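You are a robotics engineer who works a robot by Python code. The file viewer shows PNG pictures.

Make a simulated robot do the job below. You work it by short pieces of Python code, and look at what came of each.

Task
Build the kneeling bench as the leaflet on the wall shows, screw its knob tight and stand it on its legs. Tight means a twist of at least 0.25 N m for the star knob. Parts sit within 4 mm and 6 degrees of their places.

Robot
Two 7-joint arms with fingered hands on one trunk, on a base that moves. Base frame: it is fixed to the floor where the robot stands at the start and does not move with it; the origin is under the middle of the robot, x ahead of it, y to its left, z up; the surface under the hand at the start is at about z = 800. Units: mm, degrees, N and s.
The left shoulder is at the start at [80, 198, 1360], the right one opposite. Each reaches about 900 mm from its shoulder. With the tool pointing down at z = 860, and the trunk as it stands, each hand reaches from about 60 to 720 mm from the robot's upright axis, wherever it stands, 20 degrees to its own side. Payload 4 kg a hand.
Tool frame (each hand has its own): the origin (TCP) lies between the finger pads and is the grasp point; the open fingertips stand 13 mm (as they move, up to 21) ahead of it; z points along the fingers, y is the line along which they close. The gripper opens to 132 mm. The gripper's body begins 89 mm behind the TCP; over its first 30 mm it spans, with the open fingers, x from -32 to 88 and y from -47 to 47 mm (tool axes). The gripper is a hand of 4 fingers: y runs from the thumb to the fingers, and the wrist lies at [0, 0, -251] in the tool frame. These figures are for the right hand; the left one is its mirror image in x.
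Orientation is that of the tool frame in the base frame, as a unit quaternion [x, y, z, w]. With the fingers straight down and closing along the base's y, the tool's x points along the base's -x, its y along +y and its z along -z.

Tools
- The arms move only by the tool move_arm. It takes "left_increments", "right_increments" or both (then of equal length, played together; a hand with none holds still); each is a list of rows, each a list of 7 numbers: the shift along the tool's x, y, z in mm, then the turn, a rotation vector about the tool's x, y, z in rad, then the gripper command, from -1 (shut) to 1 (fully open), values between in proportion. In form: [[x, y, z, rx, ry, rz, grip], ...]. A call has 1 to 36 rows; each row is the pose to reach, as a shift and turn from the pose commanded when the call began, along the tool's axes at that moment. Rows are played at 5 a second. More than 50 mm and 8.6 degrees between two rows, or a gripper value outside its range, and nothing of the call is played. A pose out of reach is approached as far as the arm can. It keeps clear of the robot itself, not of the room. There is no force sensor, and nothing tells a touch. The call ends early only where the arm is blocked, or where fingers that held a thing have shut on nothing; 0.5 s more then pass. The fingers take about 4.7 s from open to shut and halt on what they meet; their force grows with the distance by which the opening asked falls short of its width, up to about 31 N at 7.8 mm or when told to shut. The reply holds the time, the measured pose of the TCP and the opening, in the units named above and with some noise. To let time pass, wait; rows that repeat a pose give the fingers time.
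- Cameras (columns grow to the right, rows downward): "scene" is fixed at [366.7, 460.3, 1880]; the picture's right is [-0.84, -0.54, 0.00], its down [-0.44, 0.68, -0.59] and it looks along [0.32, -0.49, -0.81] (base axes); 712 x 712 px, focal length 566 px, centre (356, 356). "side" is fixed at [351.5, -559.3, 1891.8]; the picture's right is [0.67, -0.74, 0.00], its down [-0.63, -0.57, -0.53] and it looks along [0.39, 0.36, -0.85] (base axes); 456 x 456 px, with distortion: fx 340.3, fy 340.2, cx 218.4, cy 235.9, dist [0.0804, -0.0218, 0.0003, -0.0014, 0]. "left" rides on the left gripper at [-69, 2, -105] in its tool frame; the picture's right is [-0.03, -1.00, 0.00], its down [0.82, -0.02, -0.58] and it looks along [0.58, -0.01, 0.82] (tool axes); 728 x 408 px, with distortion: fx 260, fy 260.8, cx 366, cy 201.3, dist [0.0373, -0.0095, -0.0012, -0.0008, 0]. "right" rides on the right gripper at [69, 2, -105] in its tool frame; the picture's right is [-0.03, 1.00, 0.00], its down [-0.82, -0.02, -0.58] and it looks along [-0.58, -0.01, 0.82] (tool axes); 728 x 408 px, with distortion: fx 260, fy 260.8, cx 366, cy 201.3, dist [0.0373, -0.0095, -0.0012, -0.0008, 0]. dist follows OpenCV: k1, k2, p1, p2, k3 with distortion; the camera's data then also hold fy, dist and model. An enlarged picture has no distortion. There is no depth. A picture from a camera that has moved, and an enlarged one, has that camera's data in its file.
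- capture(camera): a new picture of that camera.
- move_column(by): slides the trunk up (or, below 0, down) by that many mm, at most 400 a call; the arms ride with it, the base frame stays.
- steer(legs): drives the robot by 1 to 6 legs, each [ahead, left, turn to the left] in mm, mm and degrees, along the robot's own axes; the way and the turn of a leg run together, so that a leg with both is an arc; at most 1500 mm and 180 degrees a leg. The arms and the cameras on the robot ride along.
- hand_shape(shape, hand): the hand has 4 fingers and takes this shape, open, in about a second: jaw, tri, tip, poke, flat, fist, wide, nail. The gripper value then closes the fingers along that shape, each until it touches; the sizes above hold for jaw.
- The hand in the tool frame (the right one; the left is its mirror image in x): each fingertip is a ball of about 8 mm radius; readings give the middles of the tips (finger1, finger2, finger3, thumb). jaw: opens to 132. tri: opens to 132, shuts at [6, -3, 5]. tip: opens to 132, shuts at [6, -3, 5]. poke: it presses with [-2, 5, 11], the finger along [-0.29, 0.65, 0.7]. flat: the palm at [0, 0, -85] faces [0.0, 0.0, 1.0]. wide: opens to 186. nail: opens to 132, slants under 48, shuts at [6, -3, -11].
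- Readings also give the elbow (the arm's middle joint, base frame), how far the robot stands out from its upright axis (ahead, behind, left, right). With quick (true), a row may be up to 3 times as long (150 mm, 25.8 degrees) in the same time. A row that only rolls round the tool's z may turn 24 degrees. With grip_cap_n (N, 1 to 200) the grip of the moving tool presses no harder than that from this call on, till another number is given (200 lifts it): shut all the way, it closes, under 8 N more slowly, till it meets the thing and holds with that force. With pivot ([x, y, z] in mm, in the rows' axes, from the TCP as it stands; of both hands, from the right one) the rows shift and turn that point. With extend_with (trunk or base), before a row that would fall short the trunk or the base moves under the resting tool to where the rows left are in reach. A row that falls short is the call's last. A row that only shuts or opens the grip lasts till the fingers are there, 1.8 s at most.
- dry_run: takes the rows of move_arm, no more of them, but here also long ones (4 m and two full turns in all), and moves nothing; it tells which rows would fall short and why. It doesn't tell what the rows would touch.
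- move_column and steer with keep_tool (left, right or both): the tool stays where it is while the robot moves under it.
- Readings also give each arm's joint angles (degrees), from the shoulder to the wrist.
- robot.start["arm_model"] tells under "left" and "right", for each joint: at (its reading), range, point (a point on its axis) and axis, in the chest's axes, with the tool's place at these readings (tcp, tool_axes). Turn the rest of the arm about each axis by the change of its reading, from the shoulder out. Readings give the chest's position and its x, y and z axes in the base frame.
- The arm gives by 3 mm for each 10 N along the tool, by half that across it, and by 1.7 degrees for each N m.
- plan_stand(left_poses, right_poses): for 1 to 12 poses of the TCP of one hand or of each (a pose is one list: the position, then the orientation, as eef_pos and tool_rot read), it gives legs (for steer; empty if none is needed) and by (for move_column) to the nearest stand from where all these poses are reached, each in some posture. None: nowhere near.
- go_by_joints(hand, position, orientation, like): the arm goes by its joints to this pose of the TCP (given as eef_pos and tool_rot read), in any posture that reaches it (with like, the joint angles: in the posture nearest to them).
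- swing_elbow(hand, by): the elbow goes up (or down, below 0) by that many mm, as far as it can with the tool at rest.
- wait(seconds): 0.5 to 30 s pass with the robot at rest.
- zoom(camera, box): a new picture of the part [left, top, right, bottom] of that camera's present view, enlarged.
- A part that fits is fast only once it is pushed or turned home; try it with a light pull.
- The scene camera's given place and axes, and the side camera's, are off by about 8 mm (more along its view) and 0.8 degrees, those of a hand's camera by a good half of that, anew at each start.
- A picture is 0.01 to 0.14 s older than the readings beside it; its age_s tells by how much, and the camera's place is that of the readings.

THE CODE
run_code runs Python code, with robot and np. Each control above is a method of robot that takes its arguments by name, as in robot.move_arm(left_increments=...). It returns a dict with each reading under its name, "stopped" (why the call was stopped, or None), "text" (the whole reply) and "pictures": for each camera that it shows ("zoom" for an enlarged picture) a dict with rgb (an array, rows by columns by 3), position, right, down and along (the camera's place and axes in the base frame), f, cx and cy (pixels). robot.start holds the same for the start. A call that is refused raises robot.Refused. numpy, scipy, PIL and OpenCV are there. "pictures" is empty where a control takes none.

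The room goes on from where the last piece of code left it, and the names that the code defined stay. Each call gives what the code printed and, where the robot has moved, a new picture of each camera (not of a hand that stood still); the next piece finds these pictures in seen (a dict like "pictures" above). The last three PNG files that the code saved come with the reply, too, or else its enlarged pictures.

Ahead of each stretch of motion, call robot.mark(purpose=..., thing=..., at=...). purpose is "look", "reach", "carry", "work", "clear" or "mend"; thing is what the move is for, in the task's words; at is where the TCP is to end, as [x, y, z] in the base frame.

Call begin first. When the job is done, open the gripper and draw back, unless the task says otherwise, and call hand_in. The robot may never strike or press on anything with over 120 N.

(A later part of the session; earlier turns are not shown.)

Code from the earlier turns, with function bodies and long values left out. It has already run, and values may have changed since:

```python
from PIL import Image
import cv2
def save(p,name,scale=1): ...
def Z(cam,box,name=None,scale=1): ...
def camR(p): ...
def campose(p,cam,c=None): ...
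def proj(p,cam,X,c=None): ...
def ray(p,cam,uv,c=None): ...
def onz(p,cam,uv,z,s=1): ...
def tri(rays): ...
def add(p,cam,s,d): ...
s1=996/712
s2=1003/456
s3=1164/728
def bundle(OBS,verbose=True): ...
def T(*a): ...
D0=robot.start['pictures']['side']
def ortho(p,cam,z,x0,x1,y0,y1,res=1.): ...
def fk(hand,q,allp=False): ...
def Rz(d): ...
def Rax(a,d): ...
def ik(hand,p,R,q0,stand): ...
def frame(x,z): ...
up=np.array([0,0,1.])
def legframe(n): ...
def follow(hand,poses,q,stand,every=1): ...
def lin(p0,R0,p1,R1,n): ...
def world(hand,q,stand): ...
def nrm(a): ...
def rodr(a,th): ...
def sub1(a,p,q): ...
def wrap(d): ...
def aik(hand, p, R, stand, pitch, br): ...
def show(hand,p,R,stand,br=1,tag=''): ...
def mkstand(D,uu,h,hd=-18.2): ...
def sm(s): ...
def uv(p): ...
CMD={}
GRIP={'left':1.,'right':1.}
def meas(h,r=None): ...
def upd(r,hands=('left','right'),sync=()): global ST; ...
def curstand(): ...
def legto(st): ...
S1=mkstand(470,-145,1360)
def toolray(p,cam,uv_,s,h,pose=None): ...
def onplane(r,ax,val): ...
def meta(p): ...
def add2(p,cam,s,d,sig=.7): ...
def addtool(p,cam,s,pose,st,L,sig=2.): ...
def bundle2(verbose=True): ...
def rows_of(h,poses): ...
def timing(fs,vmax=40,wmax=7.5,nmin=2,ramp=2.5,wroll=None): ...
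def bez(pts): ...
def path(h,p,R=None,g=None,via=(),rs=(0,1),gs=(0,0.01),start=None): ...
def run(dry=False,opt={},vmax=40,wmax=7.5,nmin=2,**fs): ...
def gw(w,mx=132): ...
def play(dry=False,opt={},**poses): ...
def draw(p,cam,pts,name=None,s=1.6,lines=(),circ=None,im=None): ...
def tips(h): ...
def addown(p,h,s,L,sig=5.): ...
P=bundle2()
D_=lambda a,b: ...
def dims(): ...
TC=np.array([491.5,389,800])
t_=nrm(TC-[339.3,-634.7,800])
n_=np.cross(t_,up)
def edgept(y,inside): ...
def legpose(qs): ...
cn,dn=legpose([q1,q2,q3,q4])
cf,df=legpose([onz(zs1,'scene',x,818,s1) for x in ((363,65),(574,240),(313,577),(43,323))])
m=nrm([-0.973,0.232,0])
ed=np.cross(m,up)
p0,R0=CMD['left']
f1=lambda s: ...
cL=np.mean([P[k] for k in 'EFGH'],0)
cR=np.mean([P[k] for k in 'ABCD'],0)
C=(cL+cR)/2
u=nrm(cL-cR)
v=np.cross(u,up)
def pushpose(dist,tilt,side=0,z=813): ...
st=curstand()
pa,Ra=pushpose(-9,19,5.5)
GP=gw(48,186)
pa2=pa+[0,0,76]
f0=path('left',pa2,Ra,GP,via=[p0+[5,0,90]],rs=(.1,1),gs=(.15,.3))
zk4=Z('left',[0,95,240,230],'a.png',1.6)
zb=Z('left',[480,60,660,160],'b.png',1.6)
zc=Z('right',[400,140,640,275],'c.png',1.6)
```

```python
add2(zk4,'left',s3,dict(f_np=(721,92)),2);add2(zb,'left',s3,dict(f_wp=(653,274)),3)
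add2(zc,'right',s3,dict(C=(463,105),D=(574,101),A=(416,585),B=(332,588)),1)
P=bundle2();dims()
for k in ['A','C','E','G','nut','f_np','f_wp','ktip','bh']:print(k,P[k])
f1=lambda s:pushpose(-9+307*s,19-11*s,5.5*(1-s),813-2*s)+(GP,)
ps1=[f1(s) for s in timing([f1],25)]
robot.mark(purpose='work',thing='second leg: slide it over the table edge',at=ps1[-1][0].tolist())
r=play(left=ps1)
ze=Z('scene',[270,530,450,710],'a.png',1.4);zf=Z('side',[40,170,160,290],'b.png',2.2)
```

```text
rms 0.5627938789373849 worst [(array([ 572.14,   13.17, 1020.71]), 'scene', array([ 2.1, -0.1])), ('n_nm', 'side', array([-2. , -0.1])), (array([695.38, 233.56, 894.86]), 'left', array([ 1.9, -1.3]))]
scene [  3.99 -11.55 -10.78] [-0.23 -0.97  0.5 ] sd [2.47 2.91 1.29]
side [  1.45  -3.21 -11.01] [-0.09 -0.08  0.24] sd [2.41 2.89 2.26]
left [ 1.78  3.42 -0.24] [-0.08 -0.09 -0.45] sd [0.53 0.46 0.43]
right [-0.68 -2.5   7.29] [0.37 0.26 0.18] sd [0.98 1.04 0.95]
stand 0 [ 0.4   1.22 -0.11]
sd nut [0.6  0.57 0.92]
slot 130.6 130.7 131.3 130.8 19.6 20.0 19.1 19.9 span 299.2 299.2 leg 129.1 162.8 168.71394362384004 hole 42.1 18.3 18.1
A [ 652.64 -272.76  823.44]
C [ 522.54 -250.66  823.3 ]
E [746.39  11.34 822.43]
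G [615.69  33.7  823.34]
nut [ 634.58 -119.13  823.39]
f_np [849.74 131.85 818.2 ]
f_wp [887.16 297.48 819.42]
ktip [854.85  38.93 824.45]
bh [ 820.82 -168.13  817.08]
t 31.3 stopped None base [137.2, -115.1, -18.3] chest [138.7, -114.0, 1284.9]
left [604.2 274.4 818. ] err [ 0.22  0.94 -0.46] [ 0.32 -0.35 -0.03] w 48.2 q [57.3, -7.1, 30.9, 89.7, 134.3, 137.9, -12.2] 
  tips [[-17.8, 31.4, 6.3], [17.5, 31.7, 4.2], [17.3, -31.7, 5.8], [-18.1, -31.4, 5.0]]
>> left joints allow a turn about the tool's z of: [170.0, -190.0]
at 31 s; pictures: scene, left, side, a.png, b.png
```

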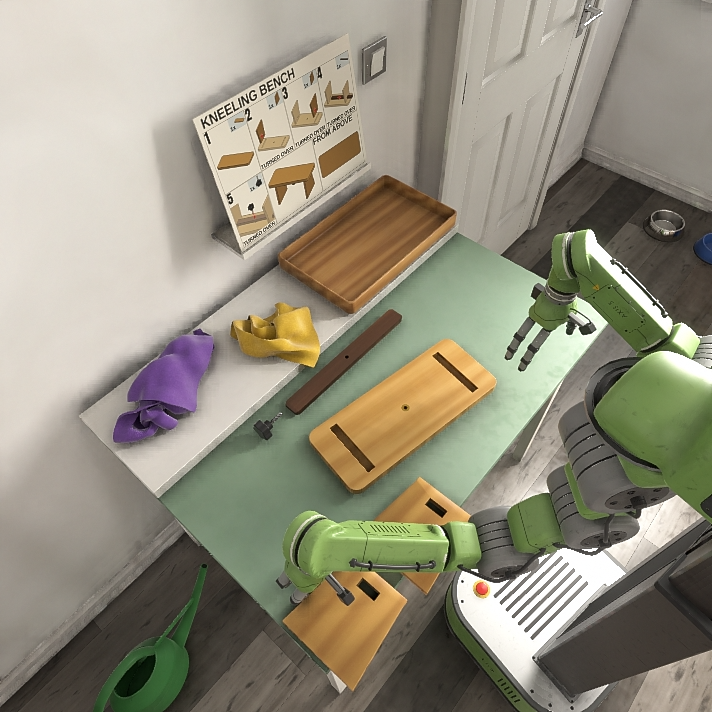

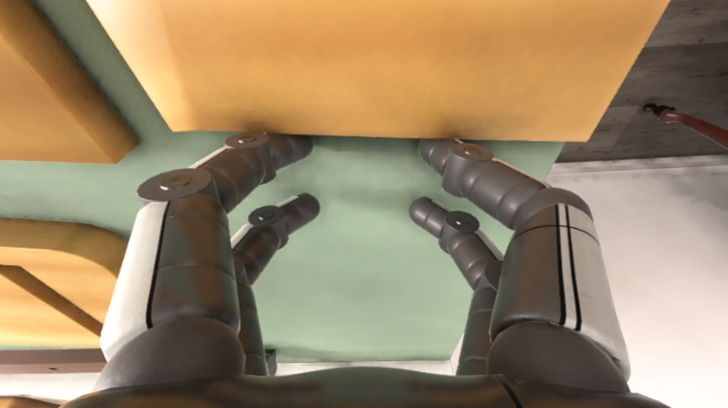

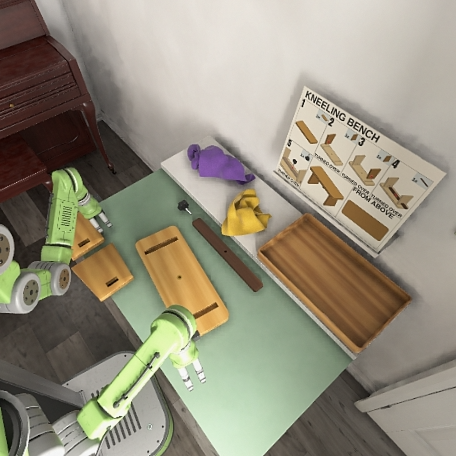

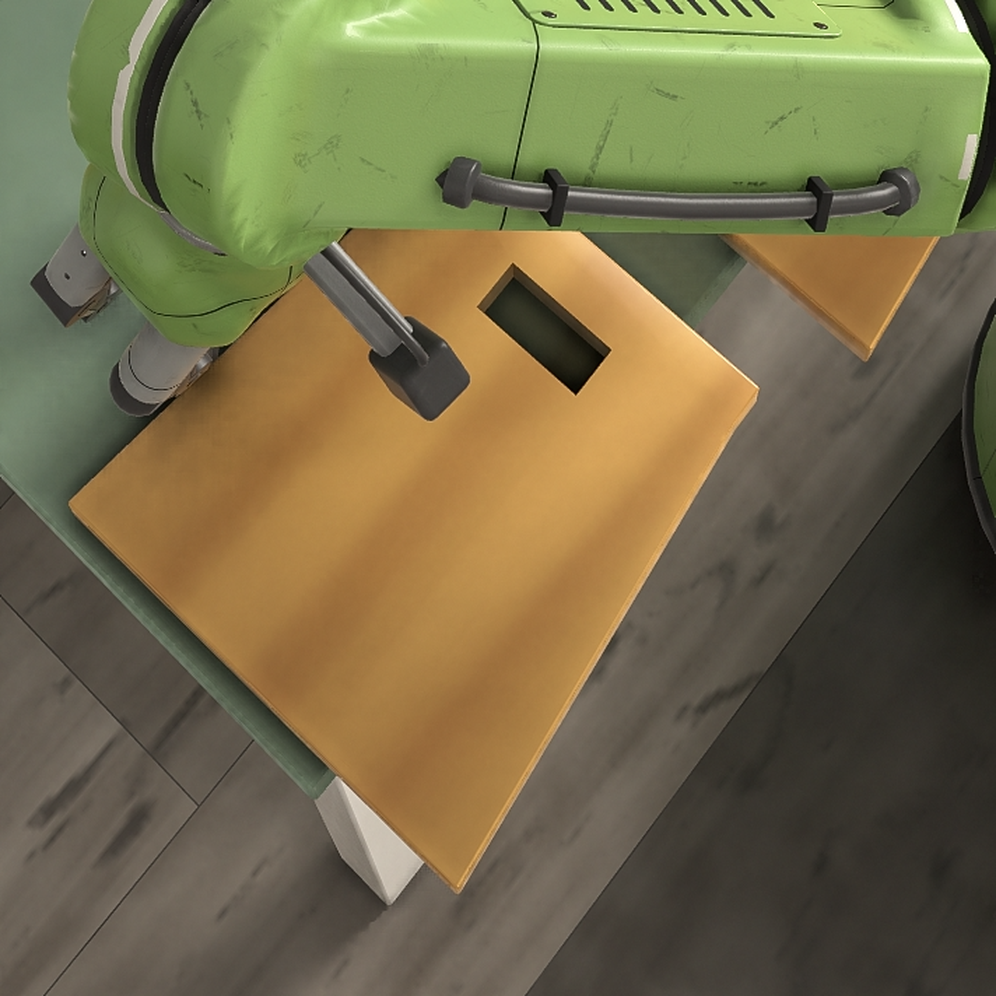

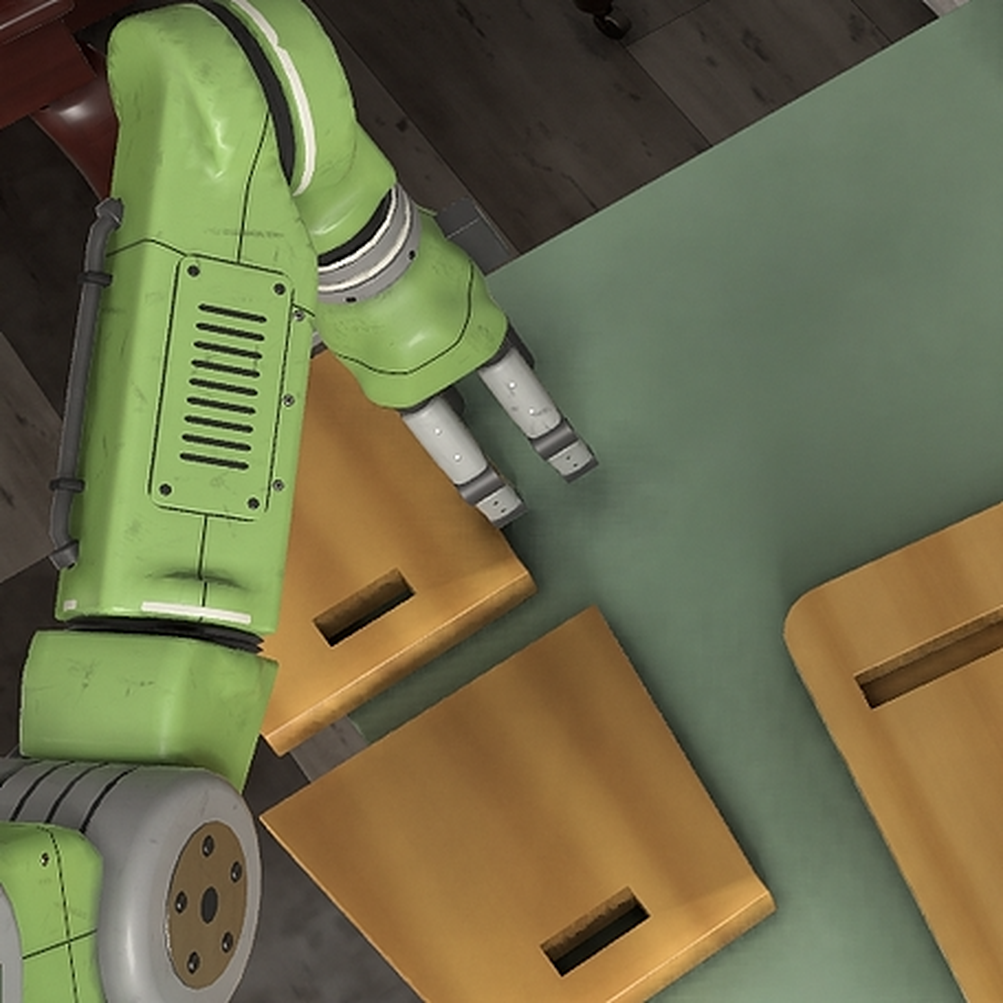

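```python
cf,df=legpose([onz(zf,'side',(528,570),818,s2),onz(ze,'scene',(760,389),818,s1),onz(ze,'scene',(458,887),818,s1),onz(ze,'scene',(68,503),818,s1)])
q1=onz(zf,'side',(769,891),818,s2);q3=onz(ze,'scene',(869,350),818,s1);q4=onz(zf,'side',(595,604),818,s2)
cn,dn=legpose([q1,q1+129*nrm(q3-q4),q3,q4]);print(onz(zf,'side',(260,817),818,s2))
print([(onz(p,c,x,800,s)-TC)@n_ for p,c,x,s in ((zf,'side',(348,716),s2),(ze,'scene',(700,318),s1),(ze,'scene',(316,793),s1))])
cL=np.mean([P[k] for k in 'EFGH'],0);cR=np.mean([P[k] for k in 'ABCD'],0);cL[2]=cR[2]=823;C=(cL+cR)/2
u=nrm(cL-cR);v=np.cross(u,up);print(C,u)
for D,uu in ((800,80),(800,120),(820,150)):
    st=mkstand(D,uu,1287);print(D,uu,st)
    for back in (110,42):
        p=cf-back*n_;p[2]=809;show('left',p,frame(-t_,n_),st,1,'L pick')
        p=cn-back*n_;p[2]=809;show('right',p,frame(t_,n_),st,1,'R pick')
    for hh in (125,80):
        show('left',cL-42*v+hh*up,frame(-up,v),st,1,'L ins');show('right',cR-42*v+hh*up,frame(up,v),st,1,'R ins')
```

```text
corners  [[561.8, 205.0], [433.3, 219.7], [438.9, 389.0], [600.7, 368.3]] com [509.44 301.08 818.  ] axis [0.13 0.99 0.  ] inside 30.669953432478483
corners  [[530.7, 3.9], [402.8, 21.1], [409.6, 190.3], [570.6, 168.7]] com [479.16 101.13 818.  ] axis [0.14 0.99 0.  ] inside 30.12895334149409
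[408.93 191.09 818.  ]
[np.float64(-0.6730254948159703), np.float64(-2.139994697550598), np.float64(-1.3033841679237697)]
[ 634.31 -119.43  823.  ] [0.31 0.95 0.  ]
800 80 [np.float64(-100.83978707875178), np.float64(206.07477402671918), -18.2, 1287]
L pick [401. 317. 809.] pitch (36, 54) best 45 [ 11. -61.  74.  32. -16.  52. 167.] 5
R pick [370. 117. 809.] pitch (21, 42) best 24 [-56. -19.  26.  59.  53.  59. -74.] 47
L pick [468. 307. 809.] pitch (33, 48) best 45 [ 11. -48.  79.  13. -15.  52. 167.] 5
R pick [438. 107. 809.] pitch (21, 39) best 24 [-47.  -8.  22.  52.  48.  50. -67.] 48
L ins [641.  36. 948.] pitch (0, 18) best 3 [-17.   7.  26.  54.  75.  20.   5.] 52
R ins [ 548. -249.  948.] pitch (3, 18) best 6 [  4.  -3.  43.  43. -38.   9. 123.] 41
L ins [641.  36. 903.] pitch (9, 24) best 12 [-17.  11.  22.  45.  49.  24.  31.] 43
R ins [ 548. -249.  903.] pitch (9, 24) best 9 [  4.   9.  17.  55. -28.  12. 112.] 43
800 120 [np.float64(-88.36515340356003), np.float64(244.07981993735808), -18.2, 1287]
L pick [401. 317. 809.] pitch (27, 54) best 27 [ -9. -31.   1.  93.  27.  38. 138.] 27
R pick [370. 117. 809.] pitch (21, 45) best 24 [-50. -24.  24.  66.  50.  54. -70.] 42
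L pick [468. 307. 809.] pitch (24, 48) best 24 [ -2. -27.  13.  80.  19.  31. 148.] 24
R pick [438. 107. 809.] pitch (21, 42) best 24 [-41. -15.  25.  56.  45.  45. -61.] 51
L ins [641.  36. 948.] pitch (3, 18) best 3 [-21.  13.  19.  55.  76.  25.   2.] 45
R ins [ 548. -249.  948.] pitch (3, 18) best 9 [ 10.  -3.  50.  34. -51.  15. 133.] 32
L ins [641.  36. 903.] pitch (12, 27) best 12 [-21.  18.  13.  47.  55.  28.  23.] 39
R ins [ 548. -249.  903.] pitch (9, 24) best 12 [ 10.   6.  28.  44. -43.  18. 124.] 42
820 150 [np.float64(-98.0117011024857), np.float64(278.82092120793317), -18.2, 1287]
L pick [401. 317. 809.] pitch (27, 51) best 27 [-19. -36.  19.  80.  39.  45. 124.] 30
R pick [370. 117. 809.] pitch (21, 45) best 24 [-41. -25.  23.  68.  45.  45. -61.] 41
L pick [468. 307. 809.] pitch (24, 45) best 24 [-10. -27.  20.  73.  33.  36. 133.] 39
R pick [438. 107. 809.] pitch (21, 42) best 24 [-34. -15.  25.  56.  38.  39. -53.] 51
L ins [641.  36. 948.] pitch (6, 21) best 6 [-24.  22.  14.  48.  69.  28.   7.] 40
R ins [ 548. -249.  948.] pitch (3, 18) best 9 [ 13.   6.  41.  34. -60.  18. 140.] 32
L ins [641.  36. 903.] pitch (15, 27) best 18 [-24.  26.  14.  32.  46.  34.  30.] 30
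R ins [ 548. -249.  903.] pitch (12, 27) best 12 [ 13.  18.  13.  47. -53.  20. 131.] 39
at 31 s; pictures: none, as the robot has not moved
```

```python
S2=mkstand(800,125,1287)
ims=[]
for p,c in ((robot.start['pictures']['left'],'left'),(D0,'side')):
    im=ortho(p,c,0,-1200,1400,-900,1700,4.)
    for st,col in ((S2,(255,0,0)),(S1,(0,0,255))):
        pts=[np.array(st[:2])+(Rz(st[2])@[a,b,0])[:2] for a,b in ((277,277),(277,-277),(-277,-277),(-277,277))]
        cv2.polylines(im,[np.array([[(1700-y)/4,(1400-x)/4] for x,y in pts],np.int32)],True,col,1)
    ims.append(im)
Image.fromarray(np.hstack(ims)).save('a.png')
```

```text
at 31 s; pictures: a.png
```

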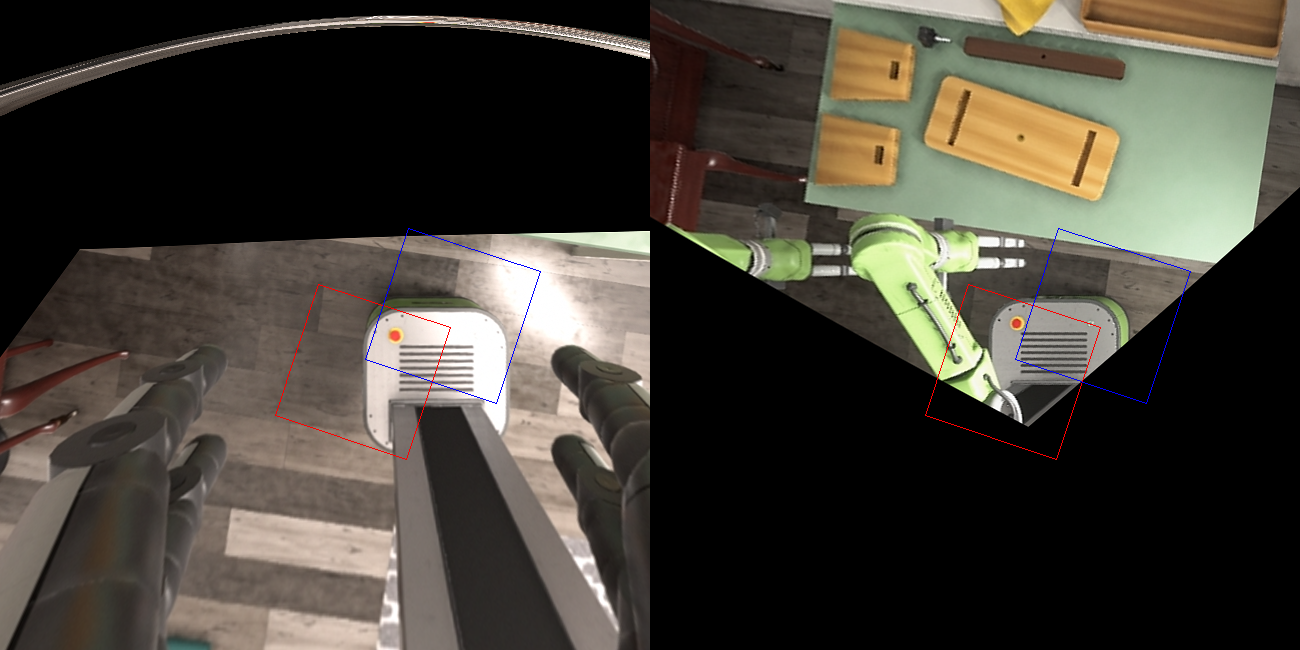

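```python
p0,R0=CMD['left'];p1=p0+[6,0,60]
robot.mark(purpose='clear',thing='second leg',at=p1.tolist())
run(left=path('left',p1,via=[p0+[12,-2,15]]))
robot.mark(purpose='reach',thing='left leg',at=(cf-42*n_-9*up).tolist())
lg=legto(S2);lg[2]=0.;print(lg)
r=upd(robot.steer(legs=[lg]),sync=('left','right'));SID=2
```

```text
t 32.5 stopped None base [137.2, -115.1, -18.3] chest [138.7, -113.6, 1284.9]
left [611.5 276.8 876.6] err [ 1.52  3.34 -1.86] [ 0.25  0.   -0.04] w 49.2 q [56.7, -9.1, 44.2, 85.3, 121.5, 154.2, -23.7] 
  tips [[-17.9, 32.1, 5.4], [17.5, 31.7, 4.2], [17.3, -31.7, 5.8], [-18.1, -31.4, 5.0]]
>> left joints allow a turn about the tool's z of: [170.0, -200.0]
[-327.6628252982549, 273.57965475103174, 0.0]
t 35.6 stopped None base [-77.7, 258.4, -18.5] chest [-79.3, 258.4, 1285.9]
left [392.6 647.  877.2] err [0. 0. 0.] [0. 0. 0.] w 49.2 q [56.7, -9.2, 44.4, 85.3, 121.3, 154.3, -23.8] 
  tips [[-17.9, 32.1, 5.4], [17.5, 31.7, 4.2], [17.3, -31.7, 5.8], [-18.1, -31.4, 5.0]]
right [230.8  25.7 939.3] err [0. 0. 0.] [0. 0. 0.] w 131.7 q [-14.8, -49.8, 92.5, 75.6, 104.8, 164.9, 29.6] 
  tips [[18.1, 74.1, 4.5], [-18.0, 74.4, 5.2], [-17.6, -74.0, 6.3], [18.2, -73.9, 4.8]]
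at 36 s; pictures: scene, right, left, side
```

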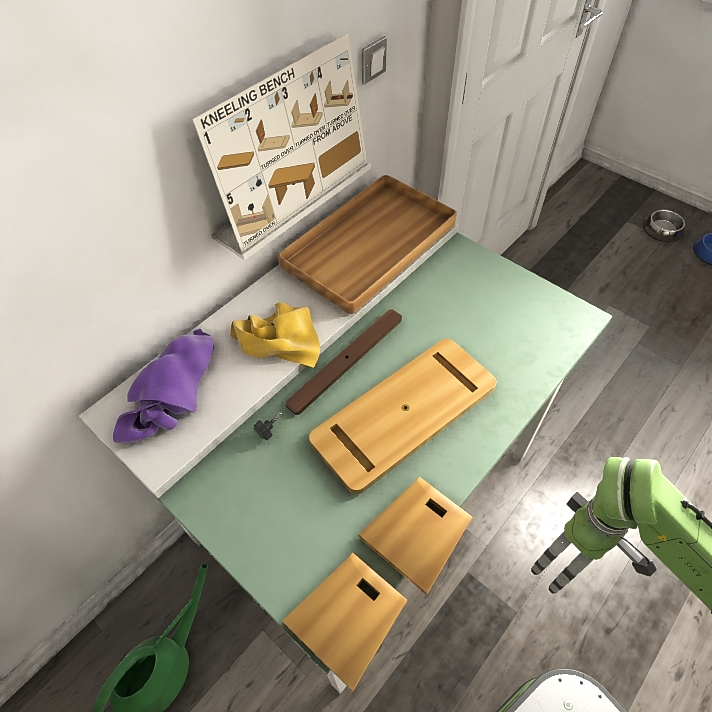

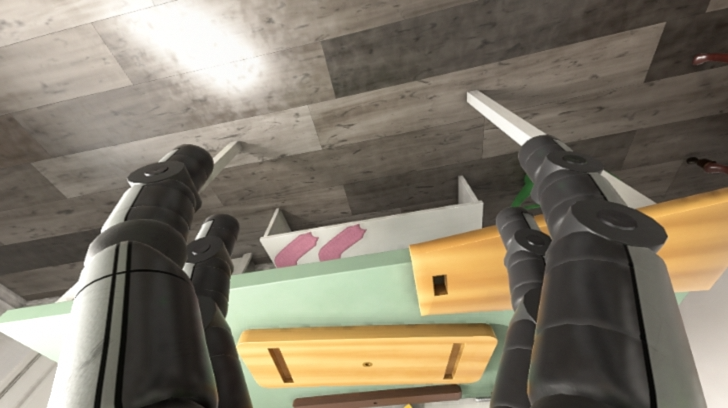

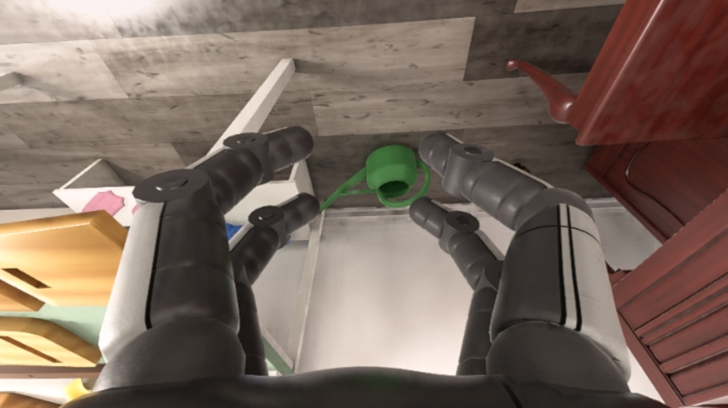

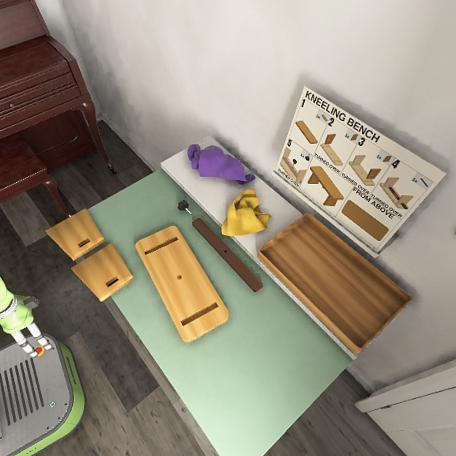

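```python
BOX={('L','scene'):[305,395,405,495],('L','side'):[130,215,194,279],('R','scene'):[405,320,505,420],('R','side'):[168,280,232,344]}
REF={k:Z(k[1],b) for k,b in BOX.items()}
for k,z in REF.items(): print(k,z['f'])
ze=Z('scene',[270,470,490,690],'a.png',1.4);zf=Z('side',[40,205,140,305],'b.png',2.2);zc=Z('right',[230,235,520,398],'c.png',1.6)
```

```text
('L', 'scene') 4031.7
('L', 'side') 2425.6
('R', 'scene') 4031.7
('R', 'side') 2431.8
at 36 s; pictures: a.png, b.png, c.png
```

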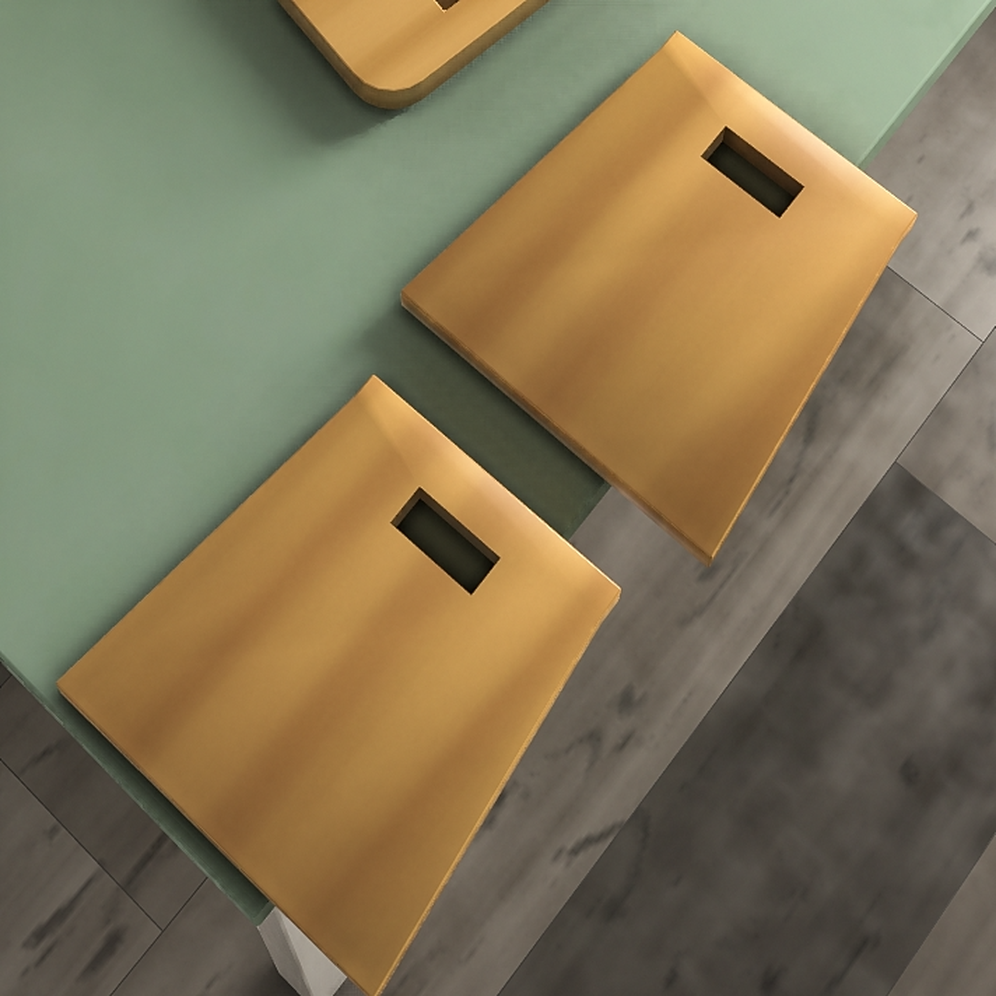

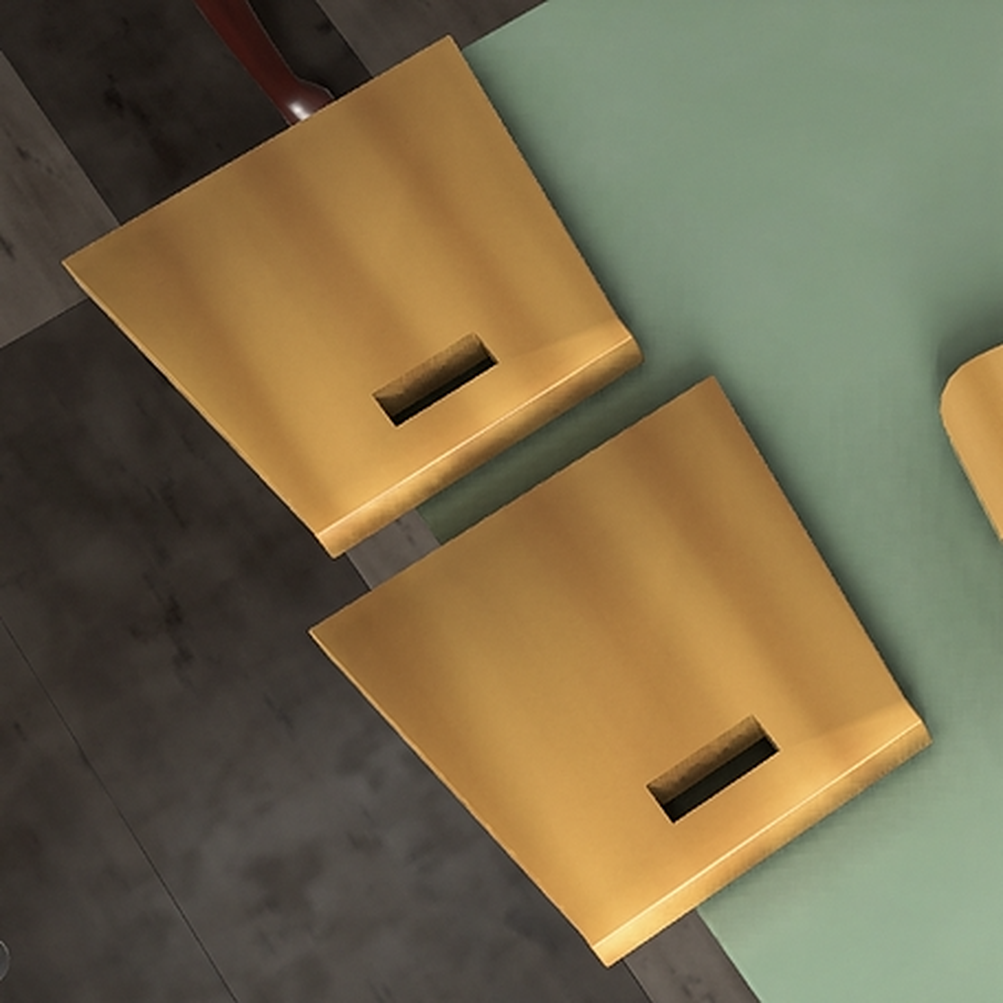

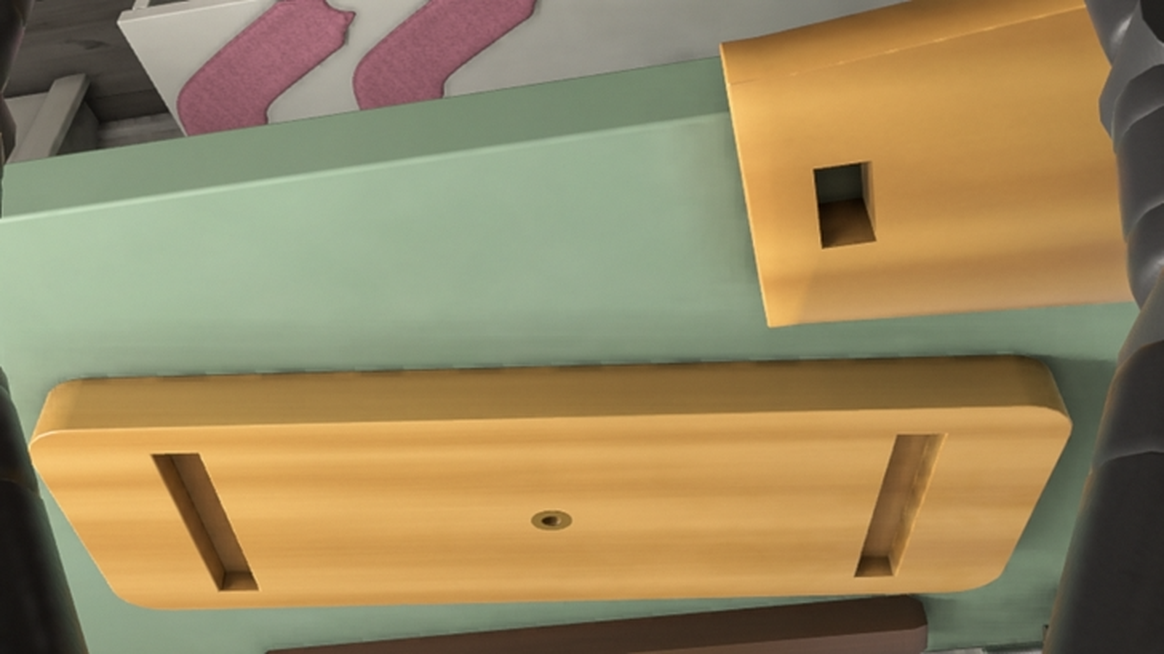

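```python
add2(ze,'scene',s1,dict(N_np=(678,31),N_nm=(918,215),N_wp=(400,293),N_wm=(712,556),Nh1=(726,125),Nh2=(805,187),Nh3=(781,218),Nh4=(700,156),F_np=(374,375),F_nm=(621,590),F_wp=(56,683),Fh1=(419,487),Fh2=(501,559),Fh3=(473,595),Fh4=(390,522)))
add2(zf,'side',s2,dict(F_wp=(450,35),F_wm=(62,263),F_np=(633,335),F_nm=(316,535),Fh4=(476,333),Fh1=(498,361),Fh2=(395,427),Fh3=(372,397),N_wp=(713,376),N_wm=(309,631),N_np=(922,719),N_nm=(592,945),Nh4=(755,714),Nh1=(780,749),Nh2=(673,824),Nh3=(646,788)))
add2(zc,'right',s3,dict(C=(149,454),D=(200,453),A=(259,590),B=(217,591),G=(896,434),H=(948,433),E=(894,576),F=(854,577),nut=(551.5,520.5),Nh2=(813,169),Nh3=(872,161),Nh4=(877,241),Nh1=(821,249),N_np=(769,327)))
P=bundle2();dims()
for k in ['A','C','E','G','nut','F_np','F_nm','F_wp','F_wm','N_np','N_nm','N_wm']:print(k,P[k])
HE={}
for h in ('left','right'):
    p,R=meas(h,robot.start);pic=robot.start['pictures'][h];HE[h]=(R.T@(pic['position']-p),R.T@camR(pic));print(h,HE[h][0],HE[h][1].T)
def picpose(h,pic=None):
    pic=pic or robot.capture(camera=h)['pictures'][h];R=camR(pic)@HE[h][1].T;return pic['position']-R@HE[h][0],R
for h in HE: print(picpose(h)[0],meas(h)[0])
def ori(az,tilt,yaw): return Rax([-np.sin(np.radians(az)),np.cos(np.radians(az)),0],-tilt)@Rz(yaw)@frame([1,0,0],-up)
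def unori(R):
    z=R[:,2];az=np.degrees(np.arctan2(z[1],z[0]));tilt=np.degrees(np.arccos(-z[2]));M=ori(az,tilt,0)@frame([1,0,0],-up).T;x=M.T@R[:,0];return az,tilt,np.degrees(np.arctan2(x[1],x[0]))
print(unori(CMD['left'][1]),unori(frame(-t_,n_)),unori(CMD['right'][1]),unori(frame(t_,n_)))
```

```text
rms 0.5393377139609411 worst [('n_nm', 'side', array([-2.3,  0.1])), (array([ 572.14,   13.17, 1020.71]), 'scene', array([2.1, 0.1])), (array([695.38, 233.56, 894.86]), 'left', array([ 2. , -1.3]))]
scene [  4.71 -11.46 -11.7 ] [-0.26 -1.    0.45] sd [2.55 2.62 1.17]
side [ 0.17 -1.9  -9.69] [-0.03 -0.09  0.2 ] sd [2.54 2.63 2.06]
left [ 1.65  3.43 -0.2 ] [-0.06 -0.05 -0.42] sd [0.52 0.45 0.43]
right [-0.32 -2.22  7.39] [0.39 0.26 0.18] sd [0.93 0.87 0.85]
stand 0 [-0.27  1.05 -0.03]
stand 1 [-0.71  0.43  0.04]
sd nut [1.26 1.25 0.79]
slot 130.5 130.5 131.3 130.7 19.7 20.0 19.0 20.0 span 299.0 299.0 leg 129.1 162.9 168.79792774229685 hole 42.1 18.3 18.1
A [ 652.03 -271.8   823.62]
C [ 521.99 -249.83  823.8 ]
E [745.59  12.18 822.46]
G [614.92  34.41 823.06]
nut [ 633.84 -118.34  823.62]
F_np [560.3  203.85 819.55]
F_nm [432.38 220.83 819.69]
F_wp [599.28 368.97 818.72]
Traceback (most recent call last):
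  File "code41", line 6, in <module>
    for k in ['A','C','E','G','nut','F_np','F_nm','F_wp','F_wm','N_np','N_nm','N_wm']:print(k,P[k])
                                                                                              ~^^^
KeyError: 'F_wm'
at 36 s; pictures: none, as the robot has not moved
```

```python
P['F_wm']=onz(zf,'side',(62,263),819.3,s2)
HE={}
for h in ('left','right'):
    p,R=meas(h,robot.start);pic=robot.start['pictures'][h];HE[h]=(R.T@(pic['position']-p),R.T@camR(pic));print(h,HE[h][0],HE[h][1].T)
def picpose(h,pic=None):
    pic=pic or robot.capture(camera=h)['pictures'][h];R=camR(pic)@HE[h][1].T;return pic['position']-R@HE[h][0],R
for h in HE: print(picpose(h)[0],meas(h)[0]);CMD[h]=picpose(h)
def ori(az,tilt,yaw): return Rax([-np.sin(np.radians(az)),np.cos(np.radians(az)),0],-tilt)@Rz(yaw)@frame([1,0,0],-up)
def unori(R):
    z=R[:,2];az=np.degrees(np.arctan2(z[1],z[0]));tilt=np.degrees(np.arccos(-z[2]));M=ori(az,tilt,0)@frame([1,0,0],-up).T;x=M.T@R[:,0];return np.array([az,tilt,np.degrees(np.arctan2(x[1],x[0]))])
print(unori(CMD['left'][1]),unori(frame(-t_,n_)),unori(CMD['right'][1]),unori(frame(t_,n_)))
def tv(az,tilt): return tilt*np.array([np.cos(np.radians(az)),np.sin(np.radians(az))])
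def swing(h,p,R,g=None,via=(),tvia=(),gs=(0,.01),yawadd=0,start=None,rs=(0,1),ys=None):
    p0,R0=start or CMD[h];a0=unori(R0);a1=unori(R);B=bez([p0]+list(via)+[p]);Tt=bez([tv(*a0[:2])]+[tv(*x) for x in tvia]+[tv(*a1[:2])]);dy=wrap(a1[2]-a0[2])+yawadd
    g0=GRIP[h];g=g0 if g is None else g;ys=ys or rs;cl=lambda s,r:np.clip((s-r[0])/(r[1]-r[0]),0,1)
    def f(s):
        x=Tt(cl(s,rs));return B(s),ori(np.degrees(np.arctan2(x[1],x[0])),np.linalg.norm(x),a0[2]+dy*cl(s,ys)),g0+(g-g0)*cl(s,gs)
    return f
aF,dF,_=legframe('F');nF=np.cross(dF,up);gF=aF+92*dF-43*nF;gF[2]=810;RF=frame(-dF,nF);print(gF,dF,(gF-TC)@n_)
f=swing('left',gF-60*nF,RF,gw(50,186),via=[[370,480,860]],tvia=[(40,25),(15,70)])
for s in np.linspace(0,1,9): show('left',*f(s)[:2],curstand())
run(True,left=f)
```

```text
left [ -68.3     2.99 -106.21] [[-0.03 -1.   -0.  ]
 [ 0.82 -0.02 -0.58]
 [ 0.58 -0.02  0.82]]
right [  69.7    2.7 -106.1] [[-0.03  1.   -0.  ]
 [-0.82 -0.02 -0.58]
 [-0.58 -0.01  0.82]]
[392.49 647.71 877.47] [392.6 647.  877.2]
[230.3   24.8  938.41] [230.8  25.7 939.3]
[-12.89   8.09 -13.64] [ -8.46  90.   -98.46] [-106.66    0.12  161.32] [-8.46 90.   81.54]
[465.62 309.13 810.  ] [0.13 0.99 0.  ] -13.857248236232435
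 [392. 648. 877.] pitch (-33, -12) best -24 [ 57. -20.  65.  69. 133. 140. -13.] 24
 [388. 606. 873.] pitch (-39, -15) best -30 [ 50. -24.  48.  95. 134. 135. -15.] 29
 [385. 564. 867.] pitch (-33, -12) best -33 [ 43. -20.  20. 123. 139. 123. -12.] 24
 [384. 523. 860.] pitch (-27, -12) best -24 [ 35. -34.  22. 126. 151.  95.  -1.] 13
 [385. 481. 852.] pitch (-12, -6) best -12 [ 25. -44.  20. 127. 155.  66.  11.] 9
 [387. 440. 843.] pitch (0, 6) best 0 [ 11. -48.  16. 122. 145.  42.  33.] 18
 [392. 399. 833.] pitch (9, 15) best 9 [ -3. -39.  -2. 122. 111.  32.  69.] 24
 [398. 358. 822.] pitch (18, 27) best 18 [-13. -36.  -1. 109.  70.  35. 104.] 25
 [406. 317. 810.] pitch (27, 54) best 27 [-17. -35.  10.  88.  38.  45. 125.] 31
rows [18] ["left hand would fall short: row 8, 9, 10, 11, 12, 13, 14, 15, 16, 17, 18 (row 8: the arm would meet the robot's body; short by 16.0 mm and 5.0 degrees; another posture of the arm reaches the last pose; with extend_with the robot looks for a place from which the rows are in reach)"]
at 36 s; pictures: scene, side
```

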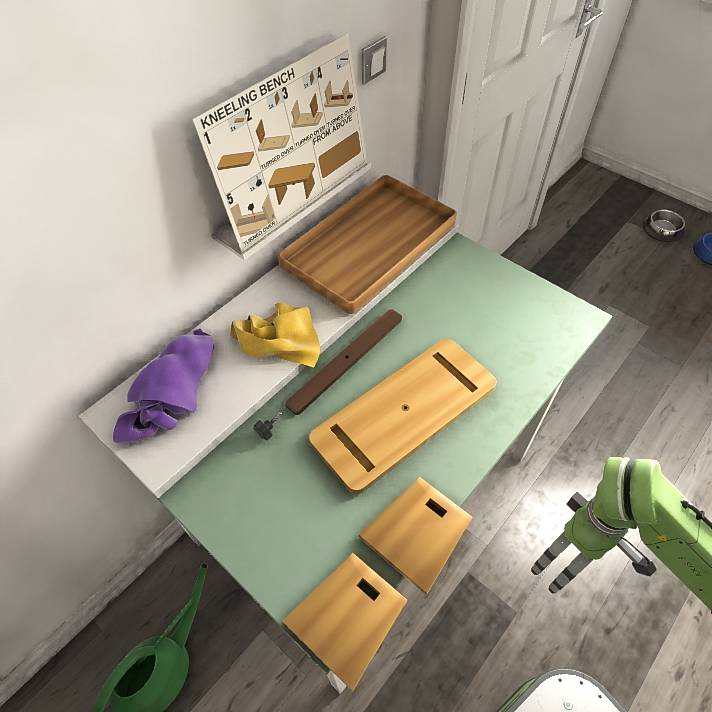

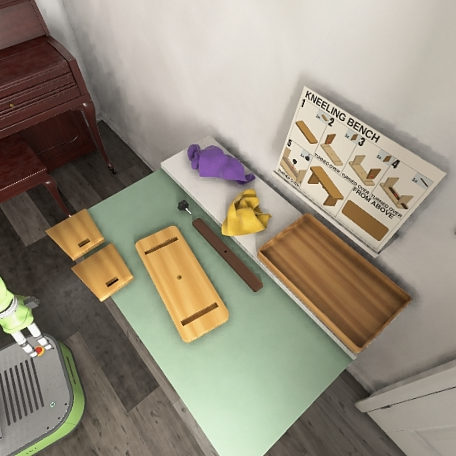

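```python
ok=False
for via,tvia in (([[400,480,860],[380,370,830]],[(40,15),(20,55)]),([[420,470,860],[380,360,830]],[(40,10),(20,45)]),([[430,440,870],[380,340,830]],[(40,10),(20,40)]),([[440,400,880],[370,320,830]],[(30,10),(15,35)])):
    f=swing('left',gF-60*nF,RF,gw(50,186),via=via,tvia=tvia)
    if run(True,left=f): ok=True;break
print(ok,via)
for s in np.linspace(0,1,9): show('left',*f(s)[:2],curstand())
```

```text
rows [19] ["left hand would fall short: row 9, 10, 11, 12, 13, 14, 15, 16, 17, 18, 19 (row 9: the arm would meet the robot's body; short by 13.0 mm and 4.0 degrees; another posture of the arm reaches the last pose; with extend_with the robot looks for a place from which the rows are in reach)"]
rows [19] ["left hand would fall short: row 10, 11, 12, 13, 14, 15, 16, 17, 18, 19 (row 10: the arm would meet the robot's body; short by 17.0 mm and 7.0 degrees; another posture of the arm reaches the last pose; with extend_with the robot looks for a place from which the rows are in reach)"]
rows [19] ['every row is in reach']
True [[430, 440, 870], [380, 340, 830]]
 [392. 648. 877.] pitch (-33, -12) best -24 [ 57. -20.  65.  69. 133. 140. -13.] 24
 [403. 575. 873.] pitch (-36, -15) best -24 [ 45. -31.  68.  77. 134. 133.  -8.] 27
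 [407. 512. 867.] pitch (-36, -12) best -27 [ 33. -32.  56.  93. 133. 130.  -6.] 31
 [406. 458. 858.] pitch (-33, -9) best -30 [ 22. -26.  32. 114. 132. 124.  -3.] 32
 [404. 413. 848.] pitch (-27, -9) best -24 [ 10. -33.  29. 118. 138. 104.   8.] 26
 [400. 377. 838.] pitch (-18, -3) best -15 [ -1. -39.  23. 120. 139.  80.  22.] 25
 [398. 349. 828.] pitch (-3, 6) best -3 [-12. -41.  16. 118. 130.  57.  41.] 25
 [400. 329. 818.] pitch (12, 21) best 12 [-19. -44.  17. 105.  96.  39.  79.] 22
 [406. 317. 810.] pitch (27, 54) best 27 [-17. -35.  10.  88.  38.  45. 125.] 31
at 36 s; pictures: scene, side
```

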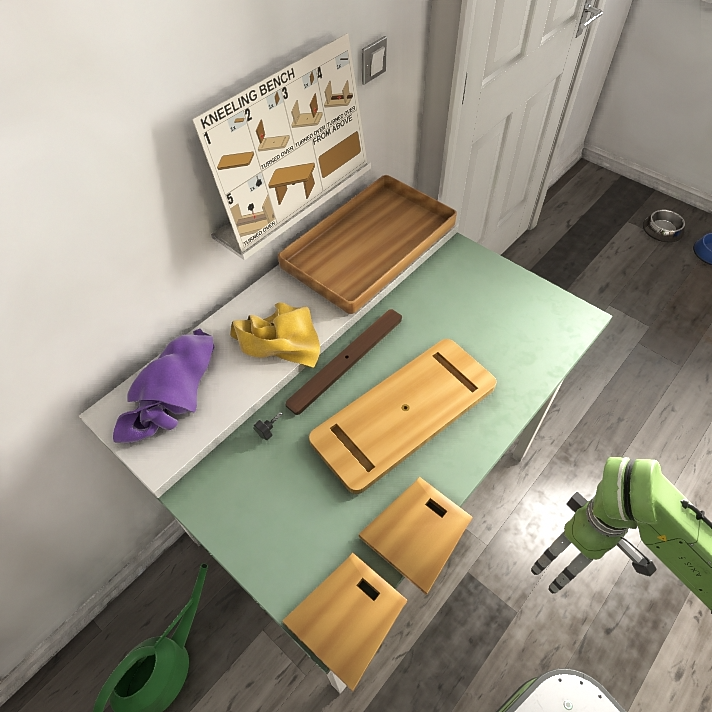

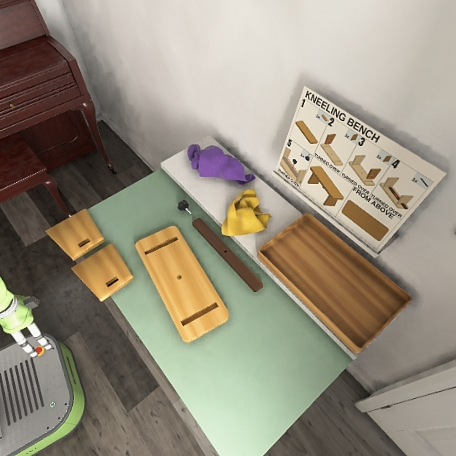

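```python
def handsph(h,w):
    sx=1 if h=='right' else -1;yt=w/2+8;S=[]
    yd=np.interp(w,[0,24,132],[22,31,67]);ym=np.interp(w,[0,24,132],[39,43,55])
    for x in (-18,18):
        for sy in (-1,1):
            S+=[(x,sy*yt,5,8),(x,sy*(yt+yd)/2,-7,9),(x,sy*yd,-18.5,11),(x,sy*(yd+ym)/2,-34,11),(x,sy*ym,-50,13),(x,sy*(ym+30)/2,-72,13)]
    S+=[(x,y,z,22) for x in(-13,13) for y in (-26,0,26) for z in(-108,-130)]
    S+=[(sx*75,0,-122,22),(sx*50,0,-135,14),(-sx*40,0,-120,16),(0,0,-170,42),(0,0,-210,48),(0,0,-251,60)]
    return np.array(S,float)
def boxdist(X,B):
    c,R,hs=B;q=np.abs((X-c)@R)-hs;return np.linalg.norm(np.maximum(q,0),axis=1)+np.minimum(q.max(1),0)
def axes(x): x=nrm(x);return np.array([x,np.cross(up,x),up]).T
WORLD={'table':(TC+235*n_-517*t_-10*up,axes(n_),np.array([235,517,10.5])),'shelf':(TC+600*n_-517*t_+10*up,axes(n_),np.array([130,517,14])),'seat':(C-11*up,axes(v),np.array([86,208,11.])),
 'legF':(aF+84.5*dF-9*up,axes(nF),np.array([81.5,84.5,9.]))}
aN,dN,_=legframe('N');nN=np.cross(dN,up);WORLD['legN']=(aN+84.5*dN-9*up,axes(nN),np.array([81.5,84.5,9.]))
MX={'left':186,'right':132}
def clear(h,f,w=None,n=41):
    out={}
    for s in np.linspace(0,1,n):
        p,R,g=f(s);S=handsph(h,(g+1)/2*MX[h] if w is None else w);X=p+S[:,:3]@R.T
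        for k,B in WORLD.items():
            d=boxdist(X,B)-S[:,3];i=d.argmin()
            if k not in out or d[i]<out[k][0]: out[k]=(round(float(d[i]),1),round(float(s),2),S[i,:3].round().tolist())
    print({k:x for k,x in out.items() if x[0]<50});return min(x[0] for x in out.values())
f=swing('left',gF-62*nF,RF,gw(50,186),via=[[425,440,875],[372,335,830]],tvia=[(40,10),(20,38)])
if clear('left',f)>6 and run(True,left=f):
    run(left=f)
    za=Z('left',[200,40,530,400],'a.png',1.6)
```

```text
{'legF': (21.8, 1.0, [-18.0, -33.0, 5.0])}
rows [19] ['every row is in reach']
t 40.5 stopped None base [-77.7, 258.4, -18.5] chest [-78.7, 257.5, 1289.2]
left [406.7 316.1 808.5] err [ 2.56 -1.07 -1.5 ] [ 0.2   0.39 -0.07] w 50.8 q [-17.0, -24.8, -10.1, 98.3, 39.1, 44.0, 124.9] 
  tips [[-17.7, 32.8, 5.2], [18.6, 32.2, 5.5], [18.0, -33.4, 5.1], [-18.3, -32.9, 5.4]]
>> left joints allow a turn about the tool's z of: [290.0, -50.0]
at 40 s; pictures: scene, left, side, a.png
```

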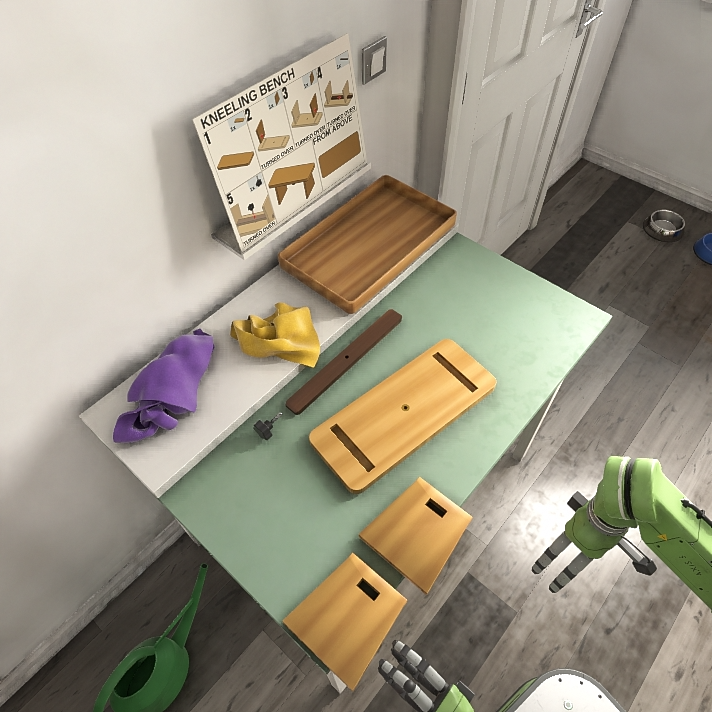

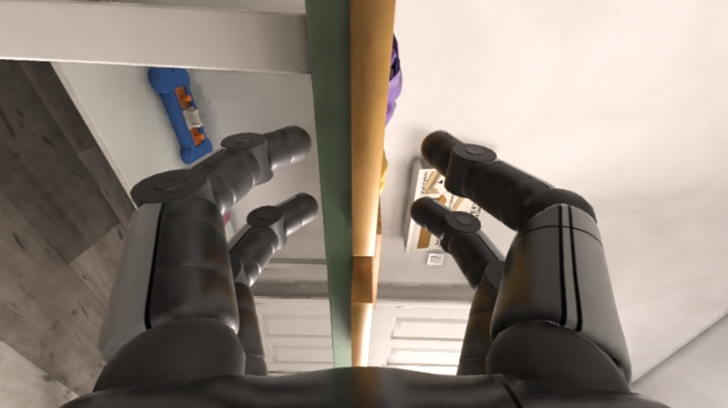

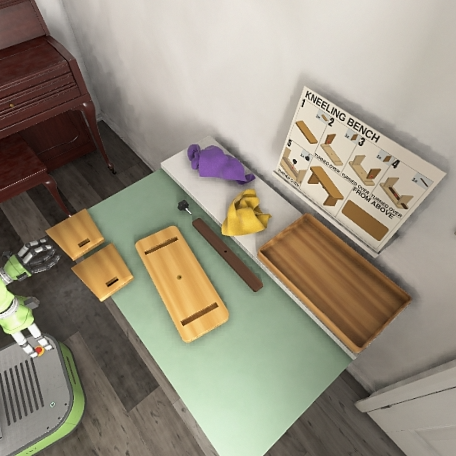

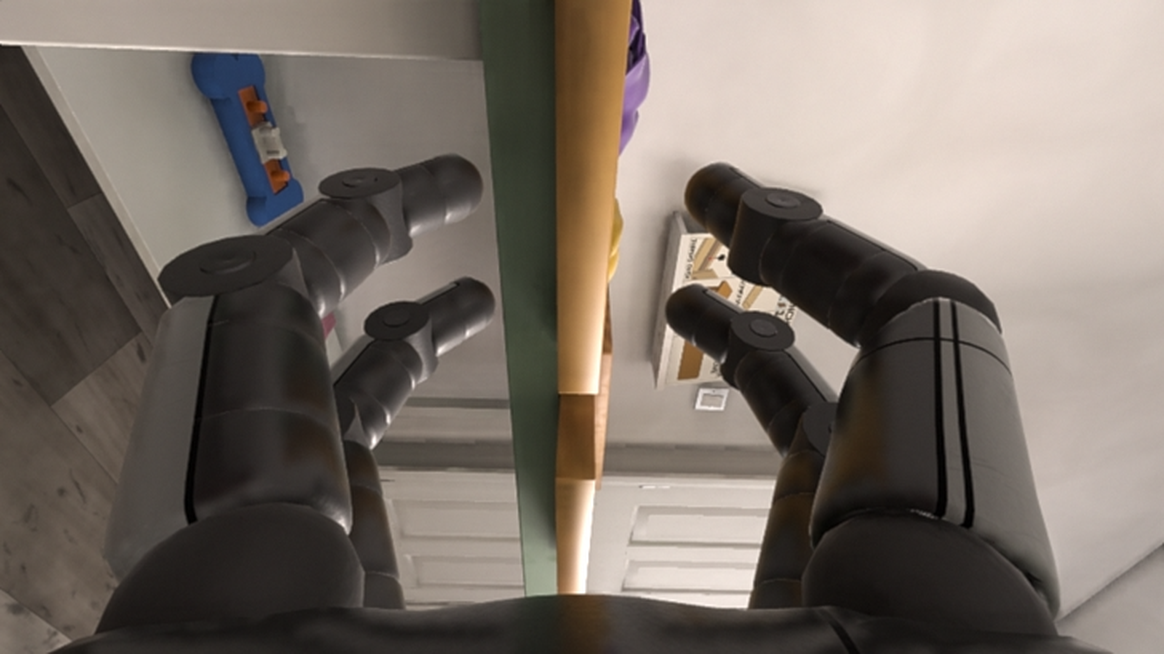

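```python
def onpl(p,cam,x,s,X0,N): t,d=ray(p,cam,np.array(x)/s);return t+d*((X0-t)@N)/(d@N)
Ns=np.cross(nrm(P['F_wm']-P['F_nm']),up)
qs=[onpl(za,'left',x,s3,P['F_nm'],Ns) for x in ((599,393),(558,393),(632,0),(555,0))];print(np.array(qs))
zmid=np.mean([q[2] for q in qs]);print(zmid)
CMD['left']=meas('left')
gF=aF+92*dF-46.5*nF;gF[2]=zmid+.5
f=path('left',gF,RF);clear('left',f)
assert 806<zmid<813
robot.mark(purpose='reach',thing='left leg',at=gF.tolist())
r=play(left=[f(s) for s in timing([f],22)]+[(gF,RF,-1)])
za=Z('left',[200,40,530,400],'a.png',1.6);ze=Z('scene',[270,540,442,712],'b.png',1.4)
```

```text
[[432.42 222.31 819.51]
 [432.39 221.52 801.67]
 [436.47 370.54 819.95]
 [436.46 370.02 802.13]]
810.8156802641474
{'table': (4.1, 1.0, [18.0, 33.0, 5.0]), 'legF': (14.6, 0.28, [18.0, -33.0, 5.0])}
t 44.5 stopped None base [-77.7, 258.5, -18.5] chest [-78.3, 257.4, 1289.2]
left [464.2 310.7 814.6] err [2.05 1.11 3.28] [ 0.1  -0.24  0.22] w 10.6 q [-7.6, -18.4, -8.4, 94.2, 32.9, 34.2, 133.3] 
  tips [[-17.4, 19.5, 4.3], [17.3, 19.2, 5.1], [18.1, -7.3, 3.7], [-17.7, -8.3, 3.9]]
>> left joints allow a turn about the tool's z of: [300.0, -40.0]
at 45 s; pictures: scene, left, side, a.png, b.png
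```

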